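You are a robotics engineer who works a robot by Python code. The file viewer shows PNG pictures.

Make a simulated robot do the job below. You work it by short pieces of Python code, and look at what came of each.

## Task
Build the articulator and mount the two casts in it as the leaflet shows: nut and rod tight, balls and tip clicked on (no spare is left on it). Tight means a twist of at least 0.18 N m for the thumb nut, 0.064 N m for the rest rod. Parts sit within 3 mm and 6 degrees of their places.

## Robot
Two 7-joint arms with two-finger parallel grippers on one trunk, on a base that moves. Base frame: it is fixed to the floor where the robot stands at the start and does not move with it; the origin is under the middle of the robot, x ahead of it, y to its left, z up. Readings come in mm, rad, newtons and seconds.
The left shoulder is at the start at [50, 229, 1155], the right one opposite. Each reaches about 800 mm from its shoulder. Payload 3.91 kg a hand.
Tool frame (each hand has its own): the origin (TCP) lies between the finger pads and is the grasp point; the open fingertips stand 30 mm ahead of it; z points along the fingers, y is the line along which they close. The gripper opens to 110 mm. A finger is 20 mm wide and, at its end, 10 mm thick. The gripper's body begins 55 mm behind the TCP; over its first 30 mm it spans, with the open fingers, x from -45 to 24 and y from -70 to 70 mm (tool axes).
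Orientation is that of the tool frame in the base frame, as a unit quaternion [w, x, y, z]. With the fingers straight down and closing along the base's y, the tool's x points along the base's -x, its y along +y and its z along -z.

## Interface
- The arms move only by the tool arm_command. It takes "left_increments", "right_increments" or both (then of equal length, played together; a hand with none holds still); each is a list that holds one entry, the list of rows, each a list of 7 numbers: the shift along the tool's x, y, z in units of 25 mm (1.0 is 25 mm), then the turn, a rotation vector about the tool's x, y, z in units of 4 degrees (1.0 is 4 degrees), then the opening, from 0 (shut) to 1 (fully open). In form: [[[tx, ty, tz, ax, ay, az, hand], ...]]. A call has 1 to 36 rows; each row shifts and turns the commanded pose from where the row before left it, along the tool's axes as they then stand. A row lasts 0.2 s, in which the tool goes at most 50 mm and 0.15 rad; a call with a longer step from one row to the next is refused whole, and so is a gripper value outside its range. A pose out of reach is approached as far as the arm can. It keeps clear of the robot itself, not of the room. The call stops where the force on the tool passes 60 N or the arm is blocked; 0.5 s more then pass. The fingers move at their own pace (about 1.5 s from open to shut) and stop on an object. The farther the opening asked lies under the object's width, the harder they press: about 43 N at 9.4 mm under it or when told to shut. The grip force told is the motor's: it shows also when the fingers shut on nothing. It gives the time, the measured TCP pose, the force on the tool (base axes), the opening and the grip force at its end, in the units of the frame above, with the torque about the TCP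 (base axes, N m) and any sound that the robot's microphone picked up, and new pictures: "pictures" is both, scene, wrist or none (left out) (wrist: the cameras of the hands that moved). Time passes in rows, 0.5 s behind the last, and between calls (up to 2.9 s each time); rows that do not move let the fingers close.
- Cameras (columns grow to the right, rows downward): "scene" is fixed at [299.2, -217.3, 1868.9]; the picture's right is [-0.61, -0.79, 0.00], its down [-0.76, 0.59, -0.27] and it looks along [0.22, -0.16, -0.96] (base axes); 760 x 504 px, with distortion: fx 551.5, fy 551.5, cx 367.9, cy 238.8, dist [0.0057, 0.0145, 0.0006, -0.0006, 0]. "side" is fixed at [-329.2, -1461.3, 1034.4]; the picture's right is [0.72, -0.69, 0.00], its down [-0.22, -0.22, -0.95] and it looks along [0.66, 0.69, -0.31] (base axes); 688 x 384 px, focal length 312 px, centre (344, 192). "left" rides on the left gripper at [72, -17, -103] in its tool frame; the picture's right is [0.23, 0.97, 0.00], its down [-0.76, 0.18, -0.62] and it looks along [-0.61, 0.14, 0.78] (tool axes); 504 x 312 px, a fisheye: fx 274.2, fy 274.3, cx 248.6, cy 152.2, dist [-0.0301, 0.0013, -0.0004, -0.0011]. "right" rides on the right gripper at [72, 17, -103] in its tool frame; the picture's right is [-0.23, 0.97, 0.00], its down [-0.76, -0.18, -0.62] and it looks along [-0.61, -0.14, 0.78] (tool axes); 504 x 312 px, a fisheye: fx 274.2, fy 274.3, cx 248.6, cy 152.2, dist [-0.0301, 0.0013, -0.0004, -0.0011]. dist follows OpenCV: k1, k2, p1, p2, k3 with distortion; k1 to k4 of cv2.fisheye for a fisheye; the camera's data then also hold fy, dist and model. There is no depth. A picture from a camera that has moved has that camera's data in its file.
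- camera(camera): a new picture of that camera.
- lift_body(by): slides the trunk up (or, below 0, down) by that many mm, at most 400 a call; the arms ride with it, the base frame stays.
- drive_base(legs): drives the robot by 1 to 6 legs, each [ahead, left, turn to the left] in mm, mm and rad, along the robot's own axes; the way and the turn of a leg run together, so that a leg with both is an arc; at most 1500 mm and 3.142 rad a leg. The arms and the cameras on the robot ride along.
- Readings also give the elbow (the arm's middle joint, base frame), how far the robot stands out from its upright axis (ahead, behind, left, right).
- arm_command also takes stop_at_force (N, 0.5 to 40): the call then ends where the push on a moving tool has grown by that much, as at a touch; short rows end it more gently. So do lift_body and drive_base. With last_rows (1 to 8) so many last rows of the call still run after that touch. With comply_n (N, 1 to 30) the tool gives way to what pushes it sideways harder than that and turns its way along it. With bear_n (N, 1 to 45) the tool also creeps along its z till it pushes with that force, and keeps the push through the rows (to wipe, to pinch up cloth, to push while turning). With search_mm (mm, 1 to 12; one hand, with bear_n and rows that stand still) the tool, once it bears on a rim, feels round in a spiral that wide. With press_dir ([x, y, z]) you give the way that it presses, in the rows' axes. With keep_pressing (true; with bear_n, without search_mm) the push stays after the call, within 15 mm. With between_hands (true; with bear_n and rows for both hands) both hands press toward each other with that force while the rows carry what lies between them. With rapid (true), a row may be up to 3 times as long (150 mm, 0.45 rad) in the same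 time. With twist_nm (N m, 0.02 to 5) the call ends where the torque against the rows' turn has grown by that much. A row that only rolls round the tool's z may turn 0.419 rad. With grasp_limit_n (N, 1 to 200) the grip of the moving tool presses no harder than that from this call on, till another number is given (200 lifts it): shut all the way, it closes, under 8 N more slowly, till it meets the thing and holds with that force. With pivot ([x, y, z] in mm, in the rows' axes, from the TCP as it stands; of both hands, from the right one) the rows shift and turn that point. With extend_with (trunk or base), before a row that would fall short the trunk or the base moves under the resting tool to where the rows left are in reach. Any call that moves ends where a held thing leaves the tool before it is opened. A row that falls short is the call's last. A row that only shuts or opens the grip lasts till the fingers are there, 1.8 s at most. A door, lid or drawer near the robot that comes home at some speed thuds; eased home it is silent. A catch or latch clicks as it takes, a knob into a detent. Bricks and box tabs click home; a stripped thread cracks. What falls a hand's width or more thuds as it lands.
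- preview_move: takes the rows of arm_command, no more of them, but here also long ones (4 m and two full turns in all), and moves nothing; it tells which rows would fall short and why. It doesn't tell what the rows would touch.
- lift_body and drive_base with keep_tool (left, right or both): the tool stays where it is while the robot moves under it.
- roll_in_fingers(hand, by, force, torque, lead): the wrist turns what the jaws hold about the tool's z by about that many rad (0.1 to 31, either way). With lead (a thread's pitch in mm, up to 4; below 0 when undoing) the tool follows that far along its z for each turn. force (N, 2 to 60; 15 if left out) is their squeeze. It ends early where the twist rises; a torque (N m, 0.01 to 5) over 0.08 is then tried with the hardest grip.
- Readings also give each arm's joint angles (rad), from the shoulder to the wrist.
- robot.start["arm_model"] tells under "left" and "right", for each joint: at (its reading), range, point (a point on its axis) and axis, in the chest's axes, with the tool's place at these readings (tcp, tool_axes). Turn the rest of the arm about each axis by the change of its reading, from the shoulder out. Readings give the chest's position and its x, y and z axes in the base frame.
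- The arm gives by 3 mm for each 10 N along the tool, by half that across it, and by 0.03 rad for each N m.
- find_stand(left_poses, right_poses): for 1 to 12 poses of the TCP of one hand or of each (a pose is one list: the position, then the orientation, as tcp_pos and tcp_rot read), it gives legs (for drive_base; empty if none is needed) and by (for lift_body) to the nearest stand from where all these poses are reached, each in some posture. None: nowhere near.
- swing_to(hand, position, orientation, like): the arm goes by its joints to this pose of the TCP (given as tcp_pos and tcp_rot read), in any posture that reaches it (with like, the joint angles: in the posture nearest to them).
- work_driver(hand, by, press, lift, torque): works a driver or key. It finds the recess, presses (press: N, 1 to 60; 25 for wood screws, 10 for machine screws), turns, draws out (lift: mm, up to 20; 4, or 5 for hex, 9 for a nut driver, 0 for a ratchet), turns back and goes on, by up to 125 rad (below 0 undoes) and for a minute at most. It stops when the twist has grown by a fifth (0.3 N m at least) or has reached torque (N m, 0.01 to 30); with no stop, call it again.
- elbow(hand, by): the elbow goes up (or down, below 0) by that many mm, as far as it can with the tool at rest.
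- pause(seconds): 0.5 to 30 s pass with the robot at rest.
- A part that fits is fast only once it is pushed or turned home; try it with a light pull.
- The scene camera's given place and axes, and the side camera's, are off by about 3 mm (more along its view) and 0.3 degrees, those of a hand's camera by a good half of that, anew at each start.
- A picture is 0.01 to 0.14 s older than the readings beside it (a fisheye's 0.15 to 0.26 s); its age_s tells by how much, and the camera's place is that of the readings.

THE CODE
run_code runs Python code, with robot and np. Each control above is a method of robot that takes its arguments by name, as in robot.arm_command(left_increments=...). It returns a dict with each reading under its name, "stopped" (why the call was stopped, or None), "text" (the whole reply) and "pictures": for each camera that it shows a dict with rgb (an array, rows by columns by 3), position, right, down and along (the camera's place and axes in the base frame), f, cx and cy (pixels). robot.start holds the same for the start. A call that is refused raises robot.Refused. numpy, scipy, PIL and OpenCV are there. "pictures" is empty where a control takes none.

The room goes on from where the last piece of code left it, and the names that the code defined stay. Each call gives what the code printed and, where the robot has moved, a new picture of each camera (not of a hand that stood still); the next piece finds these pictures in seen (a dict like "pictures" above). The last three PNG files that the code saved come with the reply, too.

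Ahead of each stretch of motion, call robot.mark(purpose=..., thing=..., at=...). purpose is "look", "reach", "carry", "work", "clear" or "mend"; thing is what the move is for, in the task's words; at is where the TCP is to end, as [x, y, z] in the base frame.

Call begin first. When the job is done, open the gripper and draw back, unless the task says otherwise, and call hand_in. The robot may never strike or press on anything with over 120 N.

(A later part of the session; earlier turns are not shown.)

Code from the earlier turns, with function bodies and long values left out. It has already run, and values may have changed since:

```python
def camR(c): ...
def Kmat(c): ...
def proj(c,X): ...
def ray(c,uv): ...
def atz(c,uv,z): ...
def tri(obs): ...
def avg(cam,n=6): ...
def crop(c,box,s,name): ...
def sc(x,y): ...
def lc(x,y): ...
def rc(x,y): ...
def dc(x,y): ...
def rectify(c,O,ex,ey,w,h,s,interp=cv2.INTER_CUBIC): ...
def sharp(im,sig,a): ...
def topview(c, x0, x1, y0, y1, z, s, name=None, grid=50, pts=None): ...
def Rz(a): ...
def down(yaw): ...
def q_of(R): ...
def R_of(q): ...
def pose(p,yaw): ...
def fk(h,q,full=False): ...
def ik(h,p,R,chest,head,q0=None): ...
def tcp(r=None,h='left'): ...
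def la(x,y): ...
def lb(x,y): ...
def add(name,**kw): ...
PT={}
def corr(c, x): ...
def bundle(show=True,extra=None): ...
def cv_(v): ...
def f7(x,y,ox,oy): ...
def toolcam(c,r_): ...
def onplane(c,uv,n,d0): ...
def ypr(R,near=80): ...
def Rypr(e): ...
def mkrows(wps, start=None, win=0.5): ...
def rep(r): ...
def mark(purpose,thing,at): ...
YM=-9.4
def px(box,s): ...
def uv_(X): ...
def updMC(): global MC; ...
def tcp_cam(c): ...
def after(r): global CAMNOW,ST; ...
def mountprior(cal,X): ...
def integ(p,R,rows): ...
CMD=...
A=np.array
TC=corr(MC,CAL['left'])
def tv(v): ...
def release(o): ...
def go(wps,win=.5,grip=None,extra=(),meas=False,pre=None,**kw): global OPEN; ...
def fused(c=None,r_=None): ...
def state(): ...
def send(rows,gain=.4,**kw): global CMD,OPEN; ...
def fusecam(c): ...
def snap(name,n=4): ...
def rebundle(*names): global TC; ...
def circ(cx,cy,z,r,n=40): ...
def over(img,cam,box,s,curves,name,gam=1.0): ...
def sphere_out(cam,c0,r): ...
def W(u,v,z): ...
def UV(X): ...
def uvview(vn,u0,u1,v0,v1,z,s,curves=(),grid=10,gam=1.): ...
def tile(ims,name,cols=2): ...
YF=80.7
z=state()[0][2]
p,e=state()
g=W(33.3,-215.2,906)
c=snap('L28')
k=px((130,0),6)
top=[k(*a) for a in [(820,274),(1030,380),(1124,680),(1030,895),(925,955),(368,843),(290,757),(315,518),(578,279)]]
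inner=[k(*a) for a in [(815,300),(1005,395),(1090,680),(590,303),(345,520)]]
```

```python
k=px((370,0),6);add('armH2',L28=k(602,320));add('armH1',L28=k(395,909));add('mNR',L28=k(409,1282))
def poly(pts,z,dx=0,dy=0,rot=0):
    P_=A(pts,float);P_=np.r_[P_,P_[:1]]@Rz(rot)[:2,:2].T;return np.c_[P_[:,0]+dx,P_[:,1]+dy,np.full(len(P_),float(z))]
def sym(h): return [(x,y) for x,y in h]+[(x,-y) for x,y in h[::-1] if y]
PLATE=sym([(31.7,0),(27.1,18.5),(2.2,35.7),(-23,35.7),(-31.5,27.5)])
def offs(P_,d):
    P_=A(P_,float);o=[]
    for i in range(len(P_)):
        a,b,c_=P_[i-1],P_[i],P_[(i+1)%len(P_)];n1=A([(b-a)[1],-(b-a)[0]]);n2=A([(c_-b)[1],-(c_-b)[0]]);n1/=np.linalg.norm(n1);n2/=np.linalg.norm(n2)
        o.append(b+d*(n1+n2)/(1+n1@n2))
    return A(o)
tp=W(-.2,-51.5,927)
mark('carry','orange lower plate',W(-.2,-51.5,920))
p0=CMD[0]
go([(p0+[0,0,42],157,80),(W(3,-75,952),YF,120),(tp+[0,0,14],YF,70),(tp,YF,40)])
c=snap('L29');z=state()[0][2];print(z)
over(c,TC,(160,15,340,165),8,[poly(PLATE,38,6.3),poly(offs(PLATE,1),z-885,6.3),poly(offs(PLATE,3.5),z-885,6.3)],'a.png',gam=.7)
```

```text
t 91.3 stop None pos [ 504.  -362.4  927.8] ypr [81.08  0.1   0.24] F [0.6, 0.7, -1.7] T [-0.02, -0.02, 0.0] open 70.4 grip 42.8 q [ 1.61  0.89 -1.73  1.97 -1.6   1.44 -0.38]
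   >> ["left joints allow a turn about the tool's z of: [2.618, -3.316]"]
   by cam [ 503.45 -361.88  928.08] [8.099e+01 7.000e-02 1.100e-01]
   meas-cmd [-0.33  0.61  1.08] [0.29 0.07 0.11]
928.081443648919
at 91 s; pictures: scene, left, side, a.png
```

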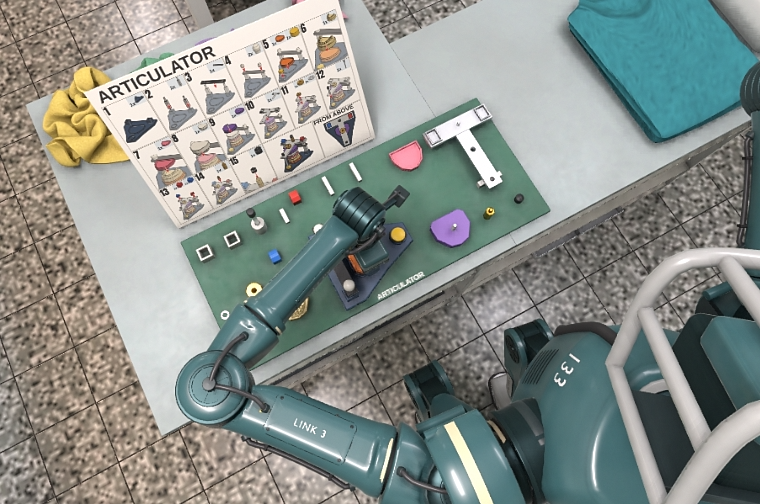

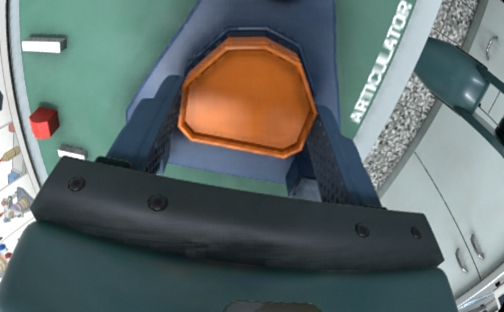

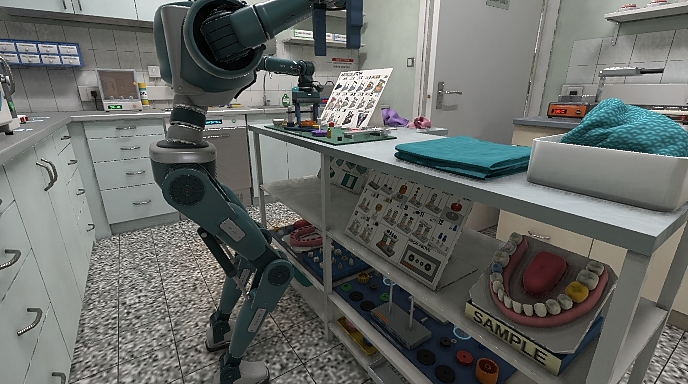

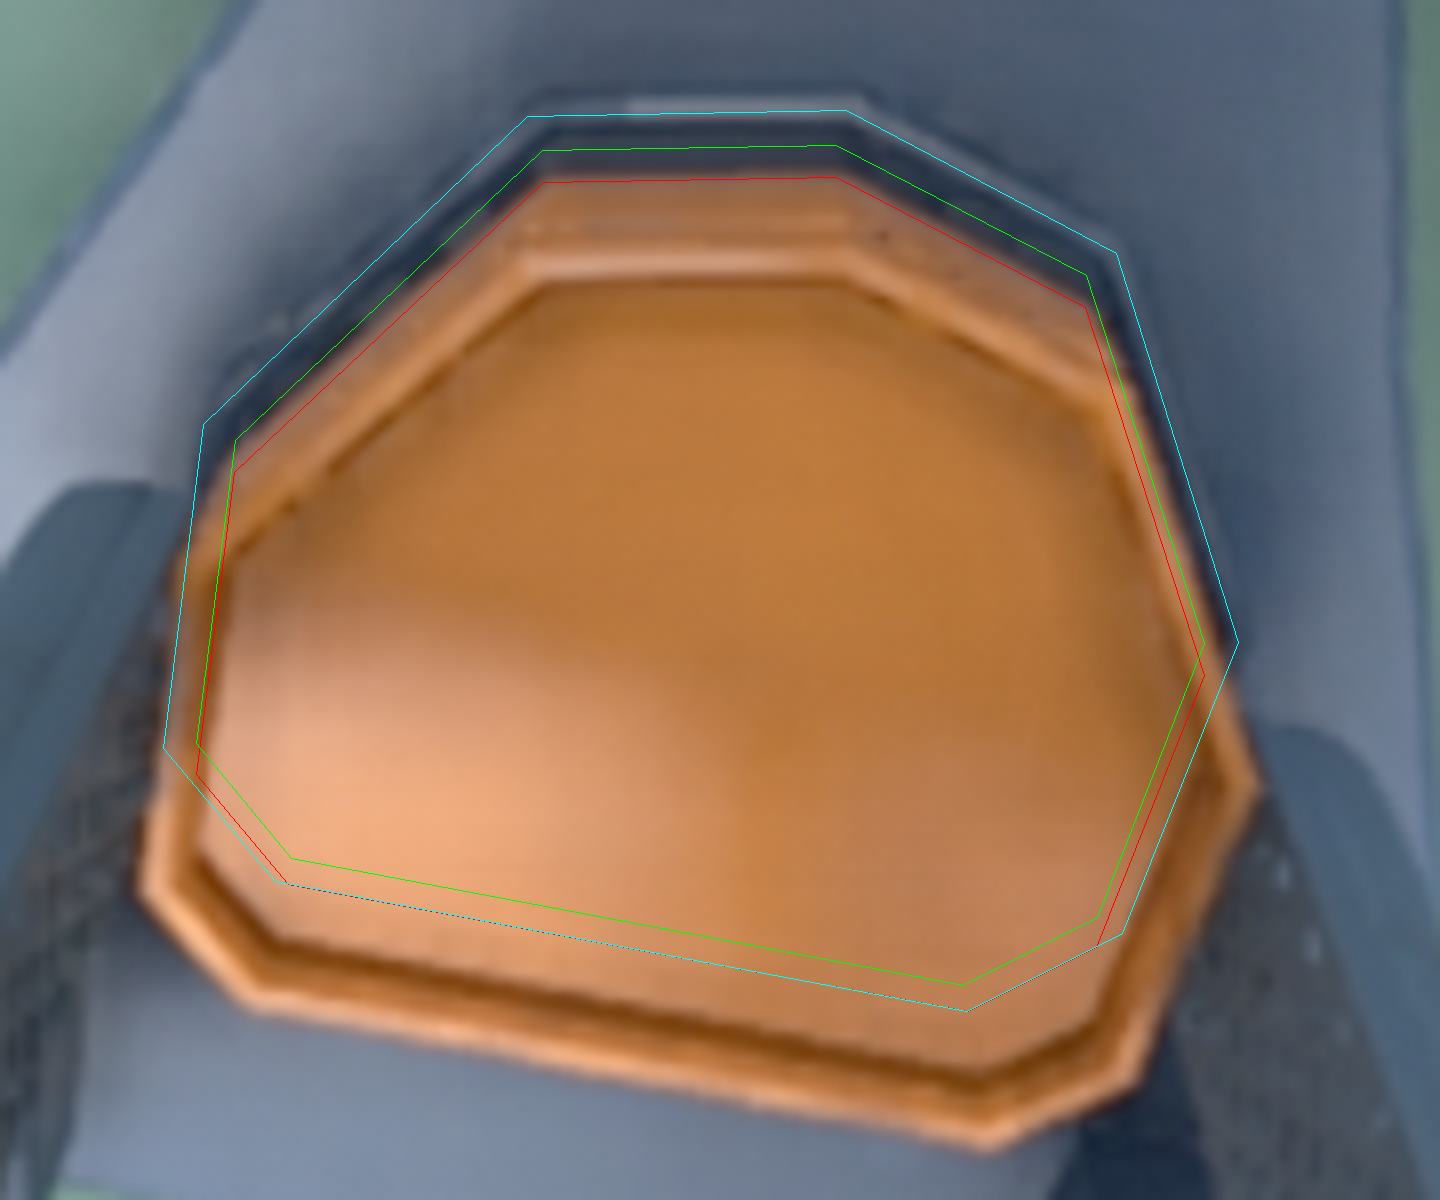

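```python
p,e=state();p=p+tv([1.3,.3,0]);e=A([YF,0,0])
go([(A([p[0],p[1],924.5]),e,10),(A([p[0],p[1],915]),e,14)],meas=True,stop_at_force=5)
c=snap('L30');z=state()[0][2];print(z)
over(c,TC,(160,15,340,165),8,[poly(offs(PLATE,3.5),z-885,6.3)],'a.png',gam=.7)
```

```text
t 93.1 stop stopped in row 7 (left hand): the force on the tool changed by as much as was asked; the commanded pose now lies on the row's line, as far along as the tool got pos [ 503.2 -363.7  920. ] ypr [ 8.043e+01 -7.000e-02  9.000e-02] F [0.8, 0.4, -0.1] T [0.02, -0.08, 0.02] open 70.4 grip 42.5 q [ 1.59  0.89 -1.74  1.96 -1.62  1.42 -0.38]
   >> ["left joints allow a turn about the tool's z of: [2.618, -3.316]", "stopped in row 7 (left hand): the force on the tool changed by as much as was asked; the commanded pose now lies on the row's line, as far along as the tool got"]
   by cam [ 503.2  -363.12  919.21] [ 8.052e+01 -2.000e-02 -2.000e-02]
919.2133008147687
at 93 s; pictures: scene, left, side, a.png
```

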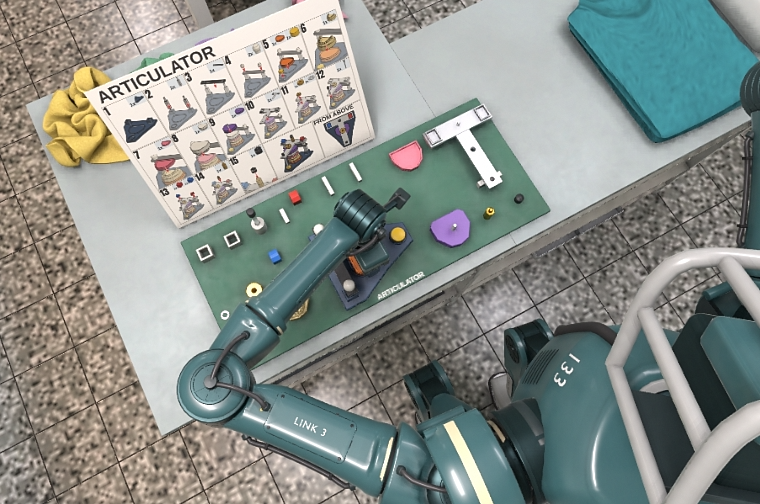

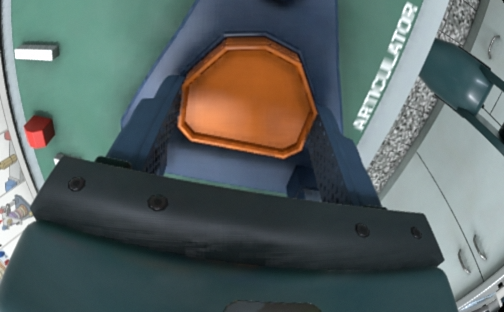

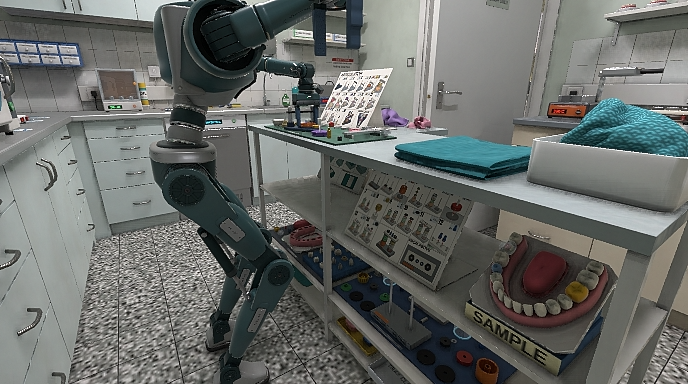

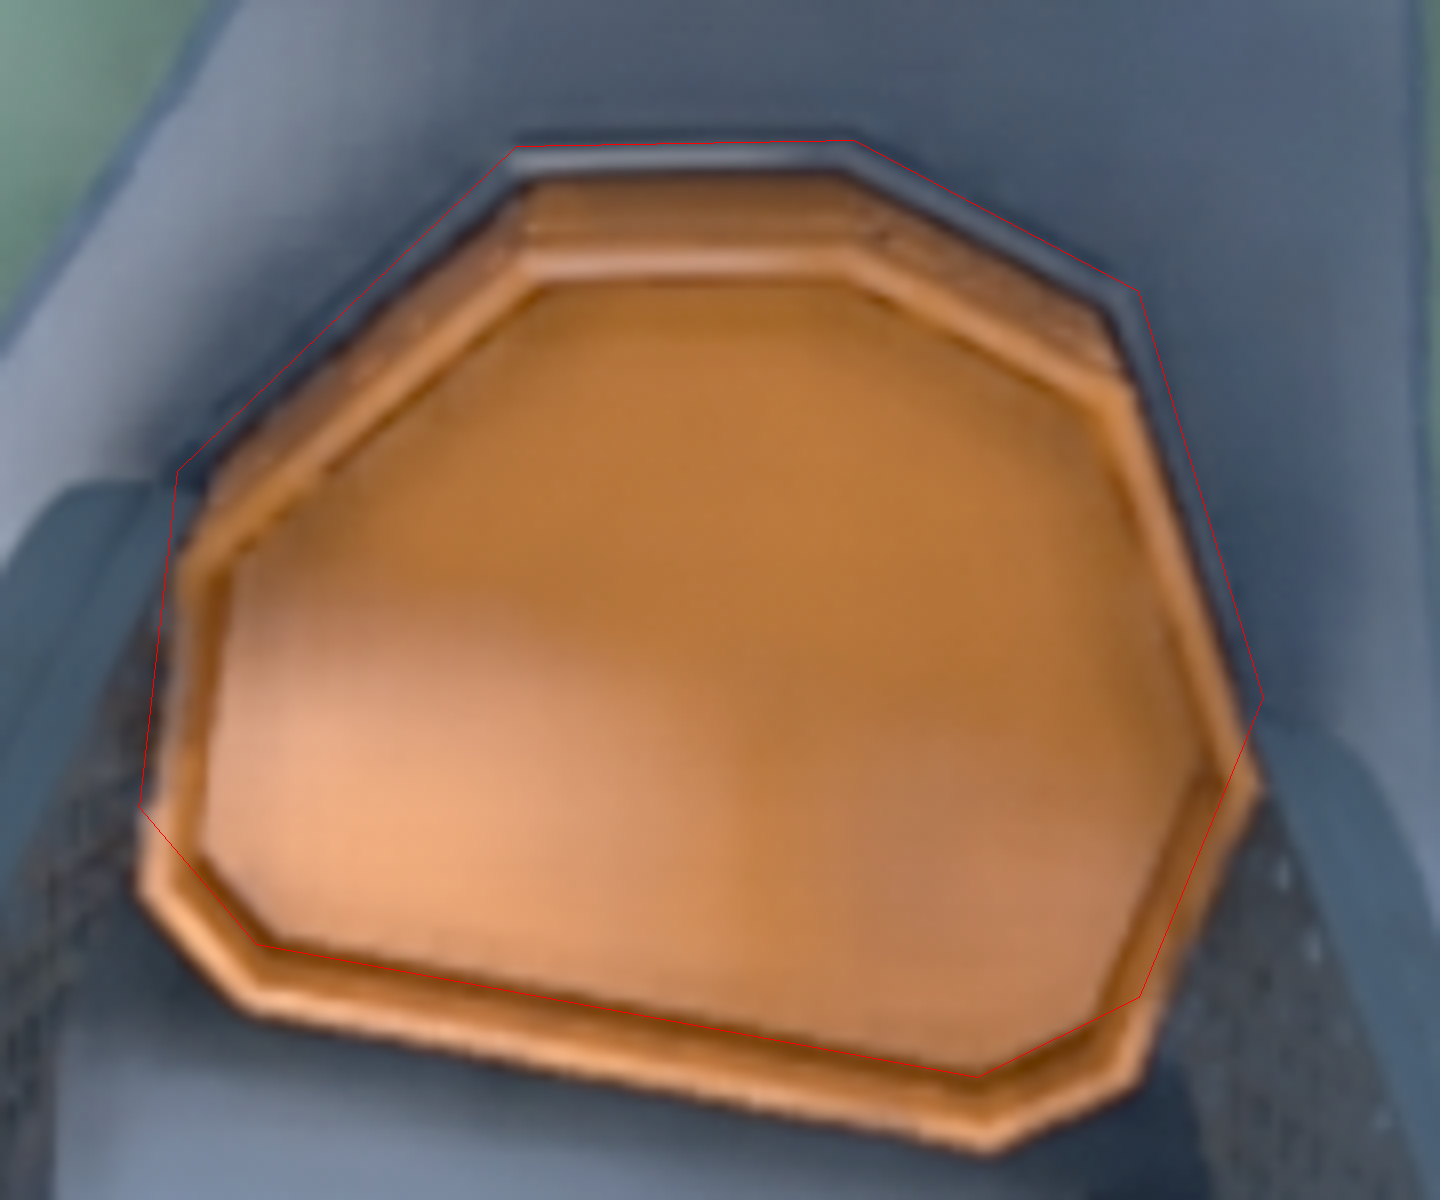

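```python
print(UV(state()[0]))
k=px((290,70),7);k2=px((300,20),7);k3=px((320,0),6)
add('lcA',L8=k(152,552),L12=k2(192,492),L4=k3(262,197),L6=k3(160,135))
add('lcB',L8=k(131,512),L12=k2(163,438),L4=k3(239,147),L6=k3(134,88))
add('lcC',L8=k(193,360),L12=k2(225,275),L0=lc(757,275)) if False else None
add('lcT',L8=k(238,541),L12=k2(277,445),L4=k3(362,137),L6=k3(239,84))
add('lcT2',L8=k(541,606),L12=k2(581,555),L4=k3(637,276),L6=k3(498,200))
add('ucA',L8=k(707,632),L12=k2(744,604),L4=k3(779,345),L6=k3(635,260))
add('ucB',L8=k(699,593),L12=k2(732,555),L4=k3(772,292),L6=k3(626,214))
add('ucD',L8=k(955,699),L12=k2(980,709),L4=k3(972,481),L6=k3(838,387))
add('ucF',L8=k(1040,355),L12=k2(1043,328),L4=k3(1017,102),L6=k3(864,42))
rebundle('lcA','lcB','lcT','lcT2','ucA','ucB','ucD','ucF','armH1','armH2')
tile([uvview(v,-50,30,65,145,PT['lcA'][2],9) for v in ('S0','L0','L12','L8')],'a.png')
tile([uvview(v,-50,30,145,225,PT['ucA'][2],9) for v in ('S0','L0','L12','L8')],'b.png')
tile([uvview(v,90,165,-255,-180,880,9) for v in ('S0','L1','L12','L4')],'c.png')
```

```text
[[-6.72520060e-01 -5.22168958e+01  9.19213301e+02]]
cam [  71.78  -16.24 -103.17] [[0.2264, 0.974, 0.0], [-0.7585, 0.1763, -0.6274], [-0.6111, 0.142, 0.7787]]
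lcA [ 528.9 -239.6  885.7] L8:0.2 L12:0.5 L4:0.2 L6:0.2
lcB [ 522.8 -244.   885.2] L8:0.5 L12:0.5 L4:0.7 L6:0.7
lcT [ 516.9 -234.   897.7] L8:0.6 L12:0.8 L4:0.1 L6:0.4
lcT2 [ 524.5 -189.6  898.4] L8:0.1 L12:0.3 L4:0.2 L6:0.1
ucA [ 527.4 -161.9  898.8] L8:0.4 L12:0.3 L4:0.2 L6:0.1
ucB [ 520.5 -166.6  899.2] L8:0.3 L12:0.2 L4:0.3 L6:0.3
ucD [ 536.9 -110.9  900. ] L8:0.1 L12:0.3 L4:0.2 L6:0.4
ucF [ 478.2 -127.   899.8] L8:0.3 L12:0.6 L4:0.3 L6:0.7
armH1 [ 468.  -648.9  890.7] S0:0.1 L1:0.0 L28:0.0
armH2 [ 537.2 -661.1  889.9] S0:0.2 L1:0.1 L28:0.1
at 93 s; pictures: a.png, b.png, c.png
```

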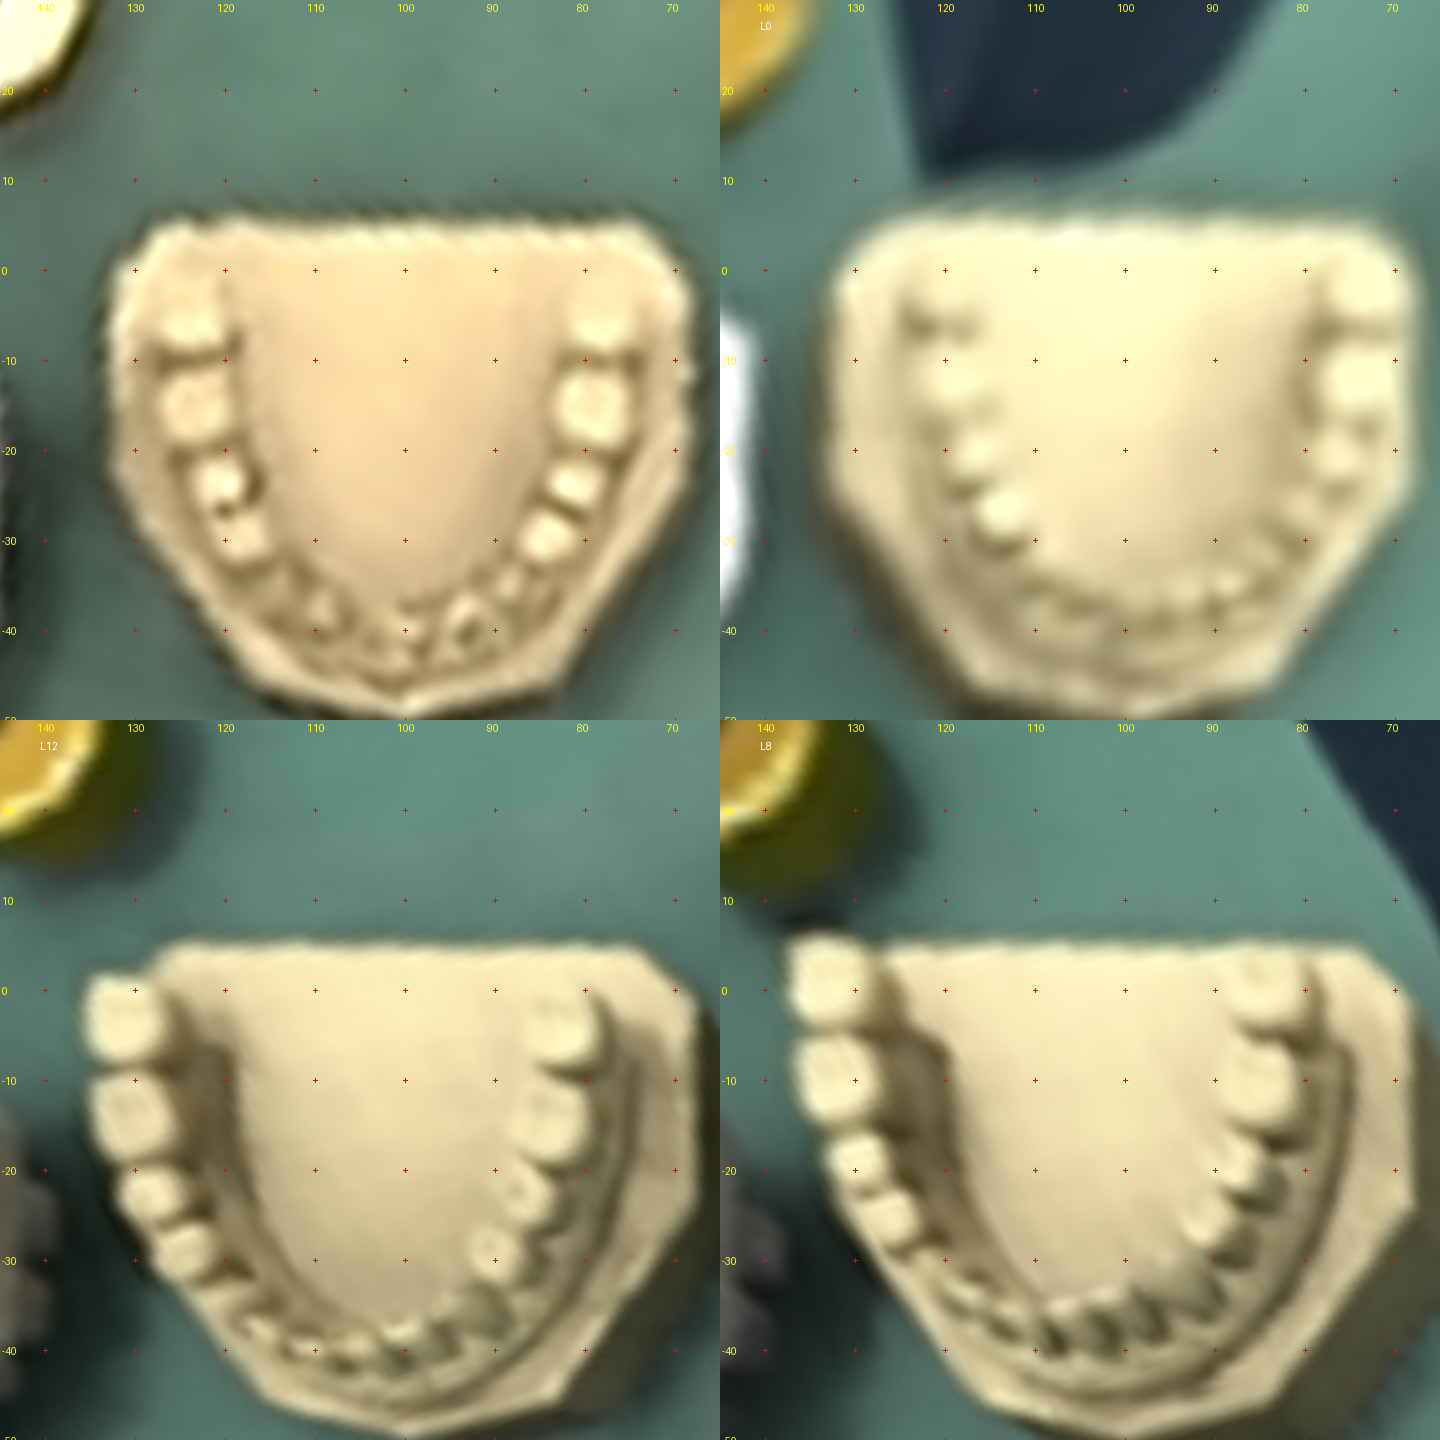

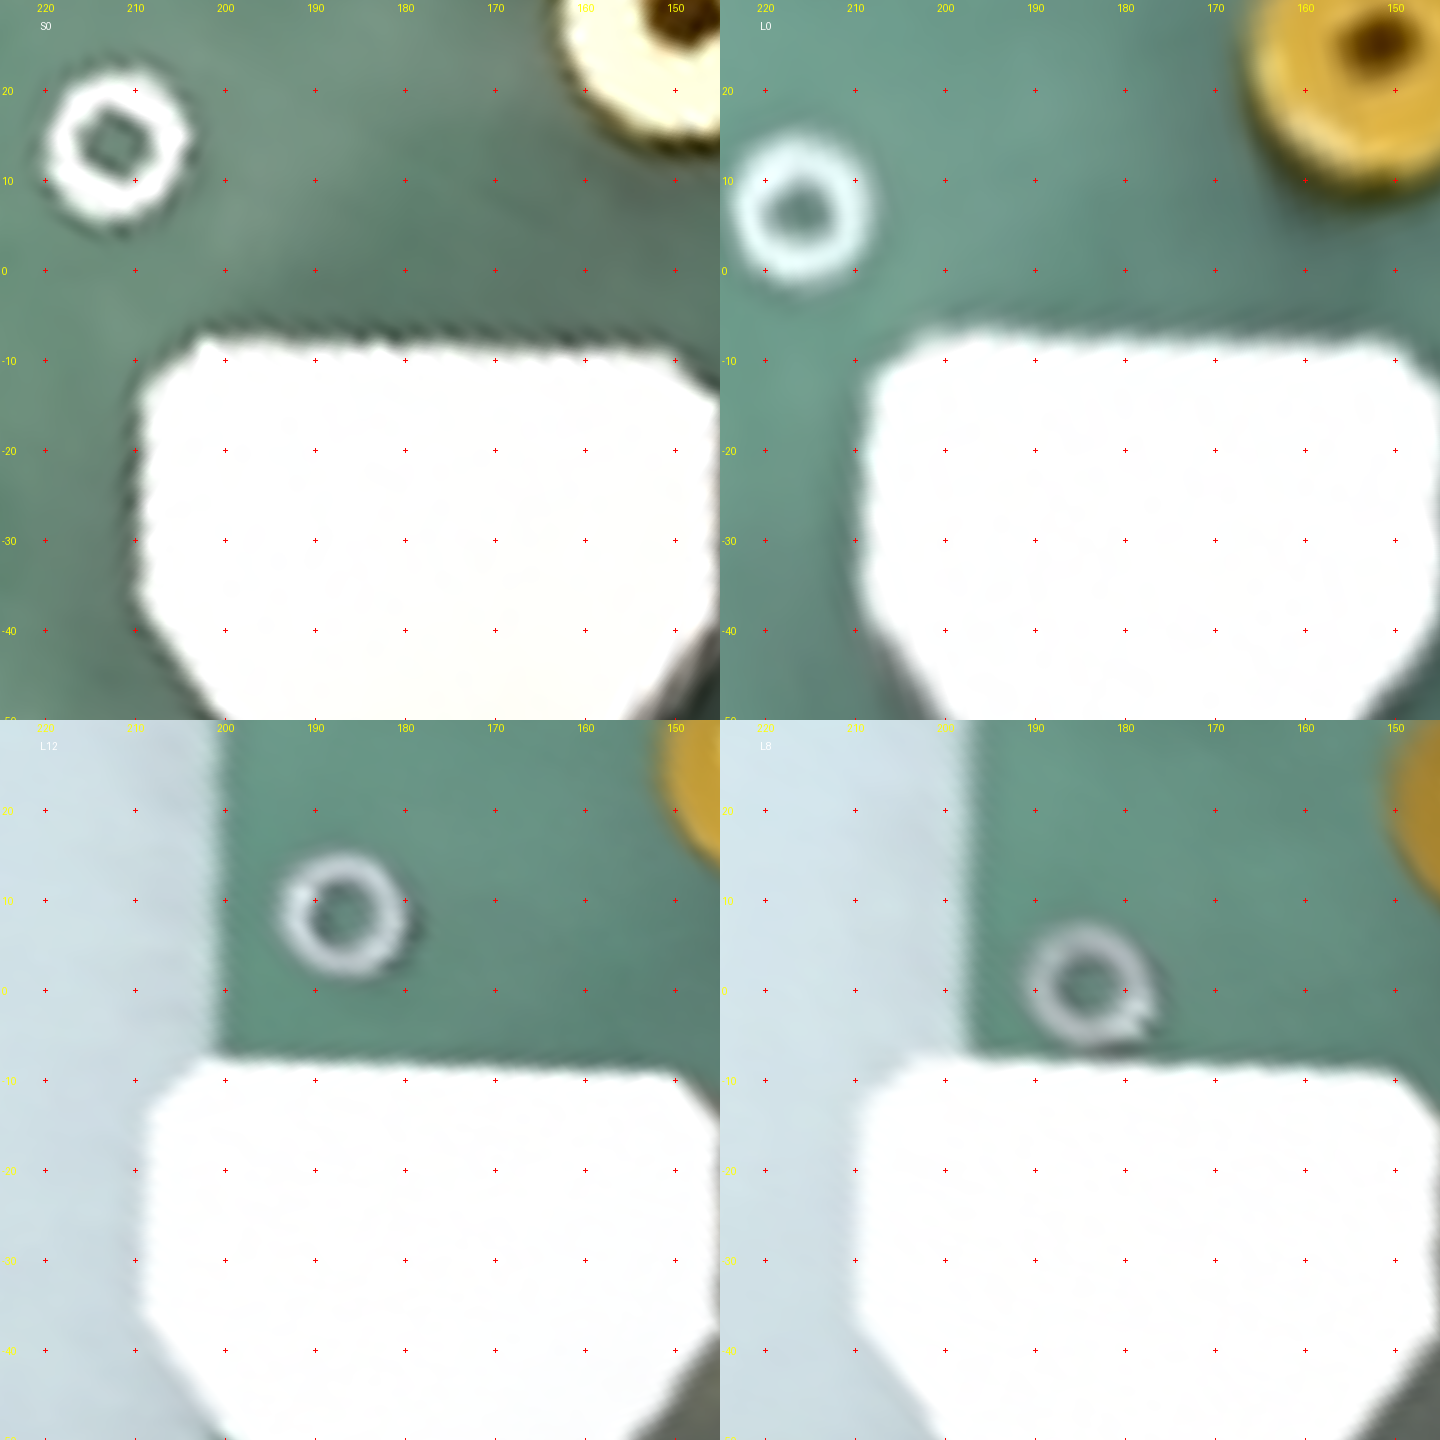

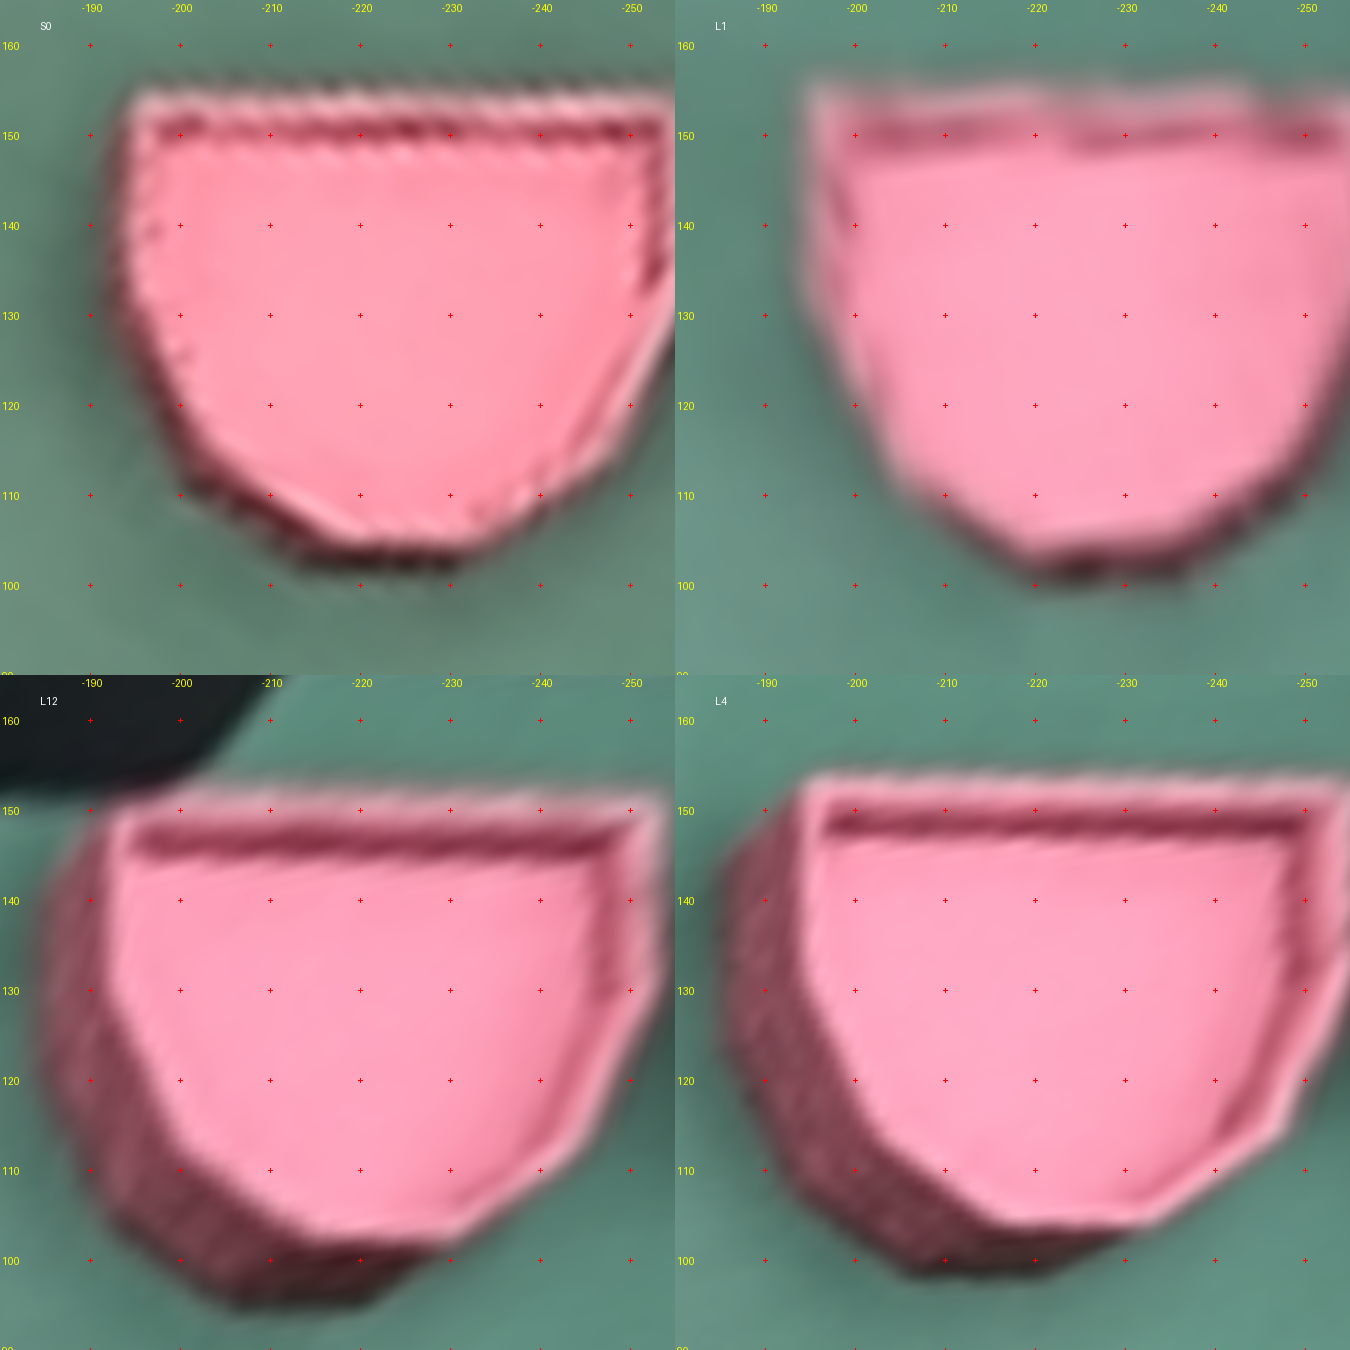

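```python
p,e=state()
mark('clear','orange lower plate',p+[0,0,50])
go([(p+[0,0,50],YF,110)],pre=82)
c=snap('L31');crop(c,(150,0,350,160),7,'a.png')
g=W(1.5,99.8,905.5)
mark('reach','lower cast',g)
go([(W(0,-48,1018),YF-8,130),(W(1,80,1016),10,150,72),(g+[0,0,70],YM,130),(g+[0,0,33],YM,70)])
c=snap('L32');z=state()[0][2]
CAST=sym([(27.5,0),(23.5,17),(2,32.2),(-21,32.2),(-27.5,25.7)])
over(c,TC,(150,0,400,170),6,[poly(CAST,z-885.5,23.5),poly([(10,36),(10,46),(-10,46),(-10,36)],z-899.5),poly([(10,-36),(10,-46),(-10,-46),(-10,-36)],z-885.5)],'b.png',gam=1.2)
```

```text
t 95.0 stop None pos [ 503.  -362.5  968.6] ypr [8.043e+01 9.000e-02 7.000e-02] F [0.6, 0.6, -0.3] T [-0.02, 0.0, -0.01] open 82.4 grip 0.0 q [ 1.67  0.9  -1.67  1.98 -1.52  1.52 -0.39]
   >> ["left joints allow a turn about the tool's z of: [2.618, -3.316]"]
   by cam [ 503.15 -362.45  968.78] [ 8.045e+01  7.000e-02 -2.000e-02]
   meas-cmd [-0.05  0.67 -0.43] [-0.25  0.07 -0.02]
t 99.1 stop None pos [ 531.5 -214.4  939.4] ypr [-9.29 -0.02 -0.23] F [-0.2, 0.4, -0.2] T [0.02, 0.01, -0.01] open 72.4 grip 0.0 q [ 1.56  1.29 -1.64  1.94 -1.6   1.5  -2.38]
   >> ["left joints allow a turn about the tool's z of: [0.524, -5.236]"]
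   by cam [ 531.45 -214.44  938.68] [-9.3  -0.06 -0.19]
   meas-cmd [ 1.54 -0.99  0.18] [ 0.1  -0.06 -0.19]
at 99 s; pictures: scene, left, side, a.png, b.png
```

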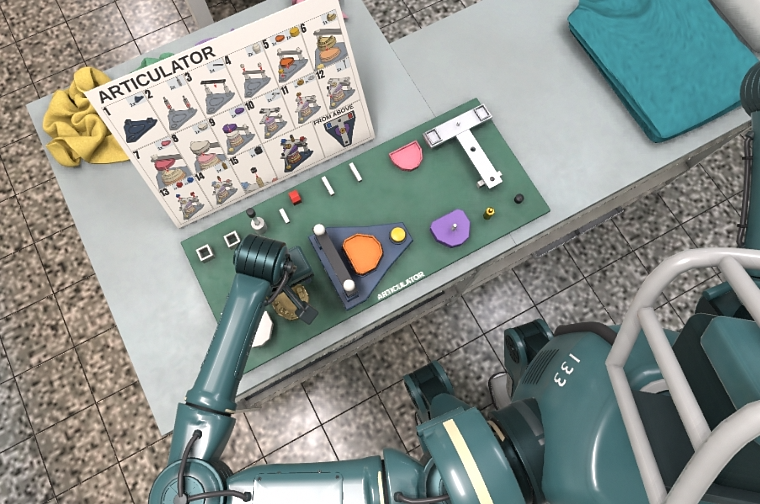

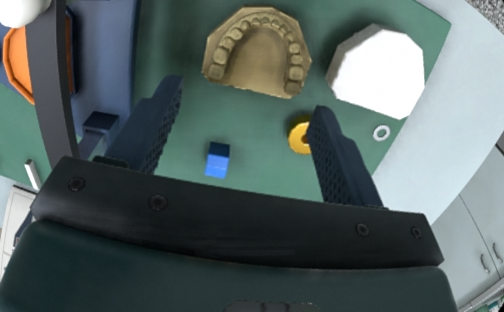

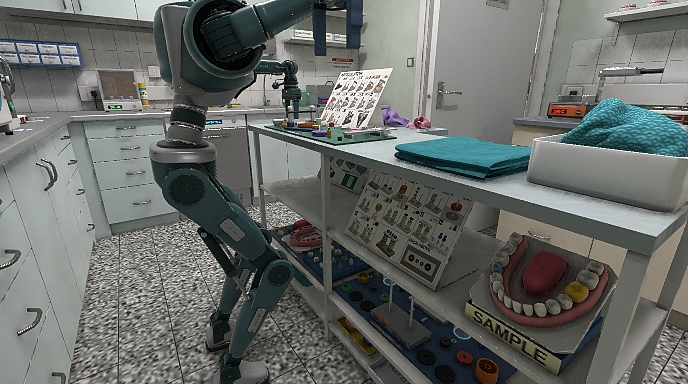

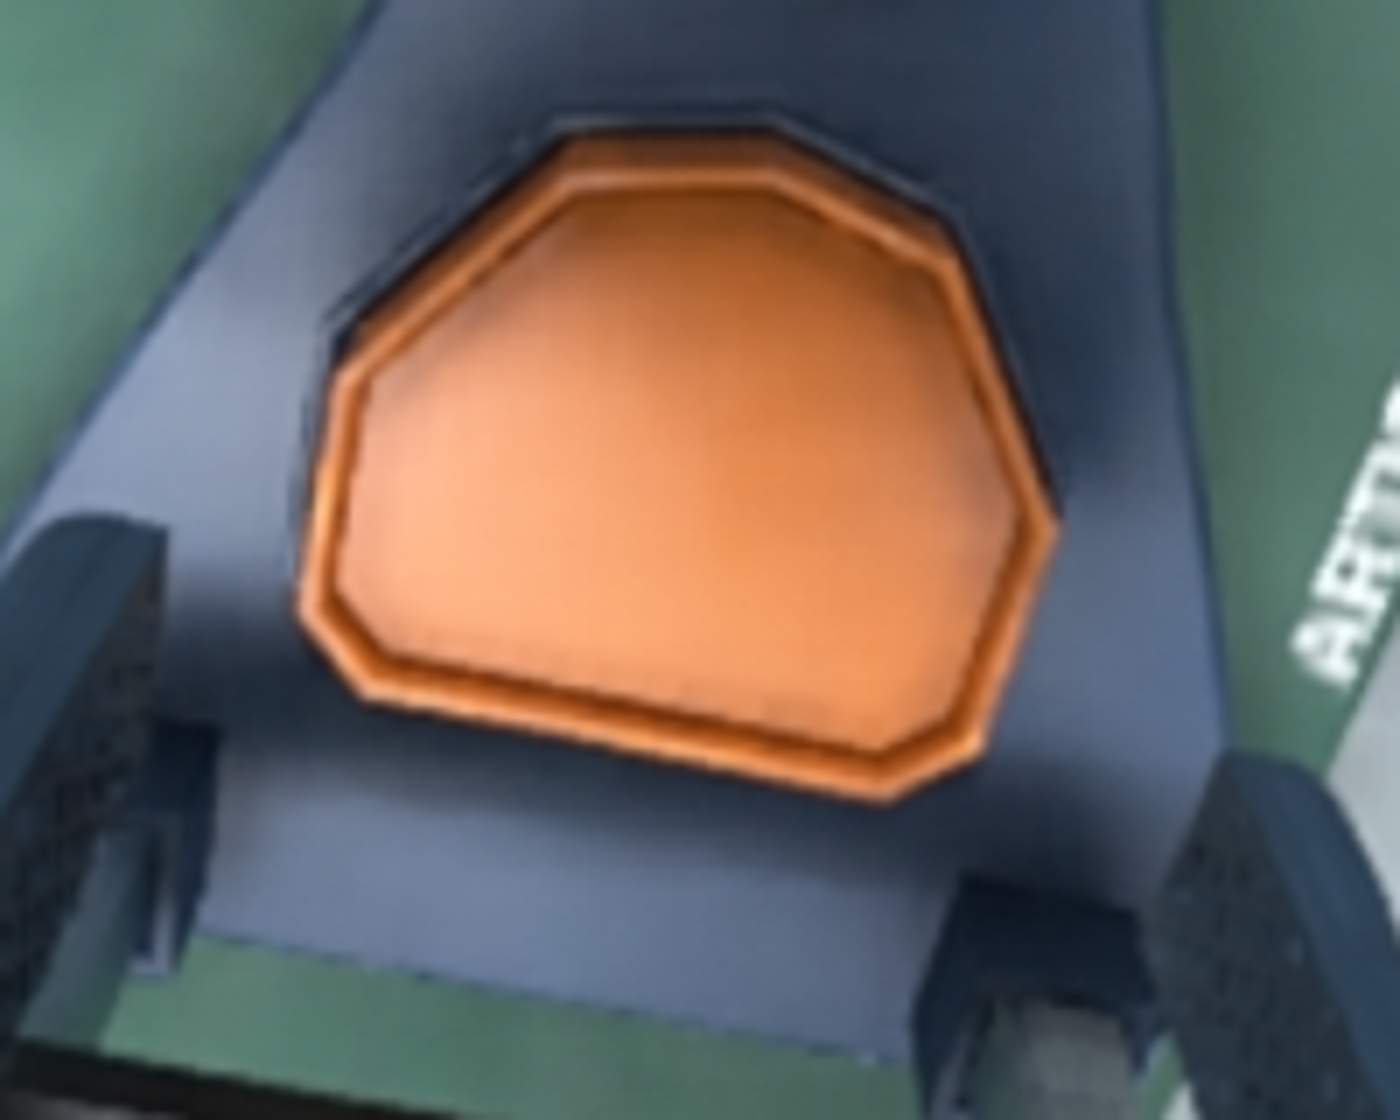

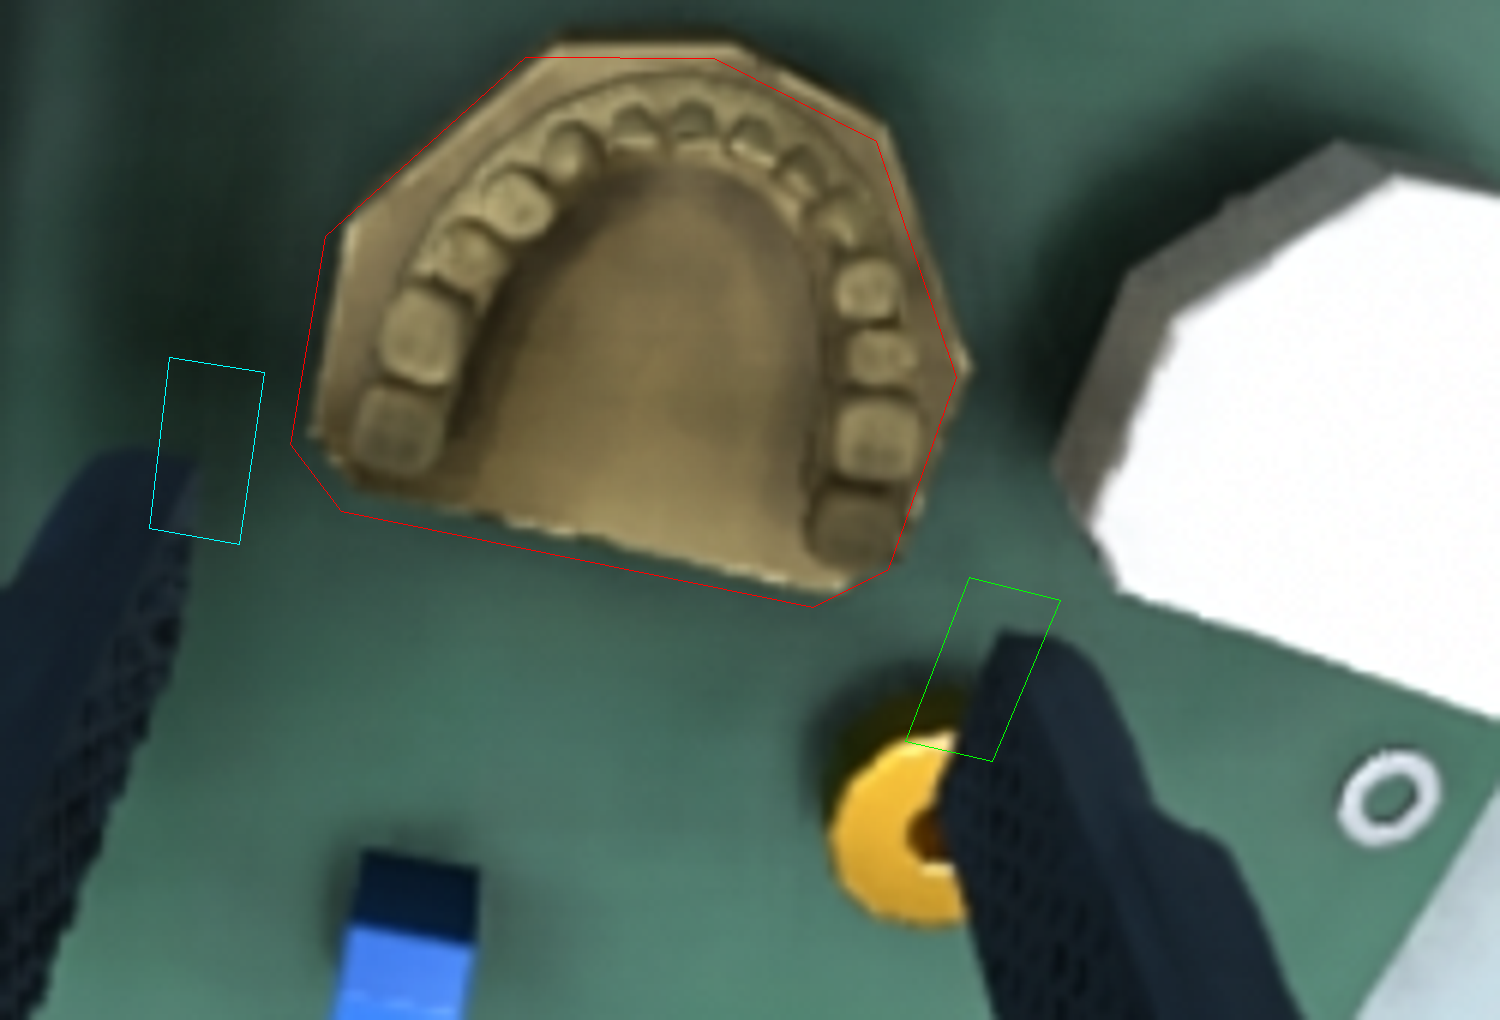

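```python
k=px((150,0),6);print(atz(TC,[k(1122,594),k(1088,527)],z-899.5))
p,e=state();p=p+tv([2.5,.8,0])
go([(A([p[0],p[1],930]),YM,40),(A([p[0],p[1],905.5]),YM,45)],meas=True,grip=0)
c=snap('L33');z=state()[0][2]
over(c,TC,(160,0,350,150),8,[poly(CAST,z-885.5,23)],'b.png',gam=.8)
```

```text
[[12.50931913 52.00368896 39.18128293]
 [18.51489974 45.70762476 39.18128293]]
t 101.7 stop None pos [ 529.1 -213.3  905.1] ypr [-9.29 -0.21  0.25] F [0.2, 0.0, 0.0] T [-0.02, 0.02, -0.01] open 63.2 grip 42.7 q [ 1.52  1.28 -1.71  1.94 -1.66  1.4  -2.37]
   >> ["left joints allow a turn about the tool's z of: [0.524, -5.236]"]
   by cam [ 529.25 -213.77  904.79] [-9.3  -0.26  0.27]
   meas-cmd [ 1.07 -1.18 -0.6 ] [ 0.15 -0.3   0.15]
at 102 s; pictures: scene, left, side, b.png
```

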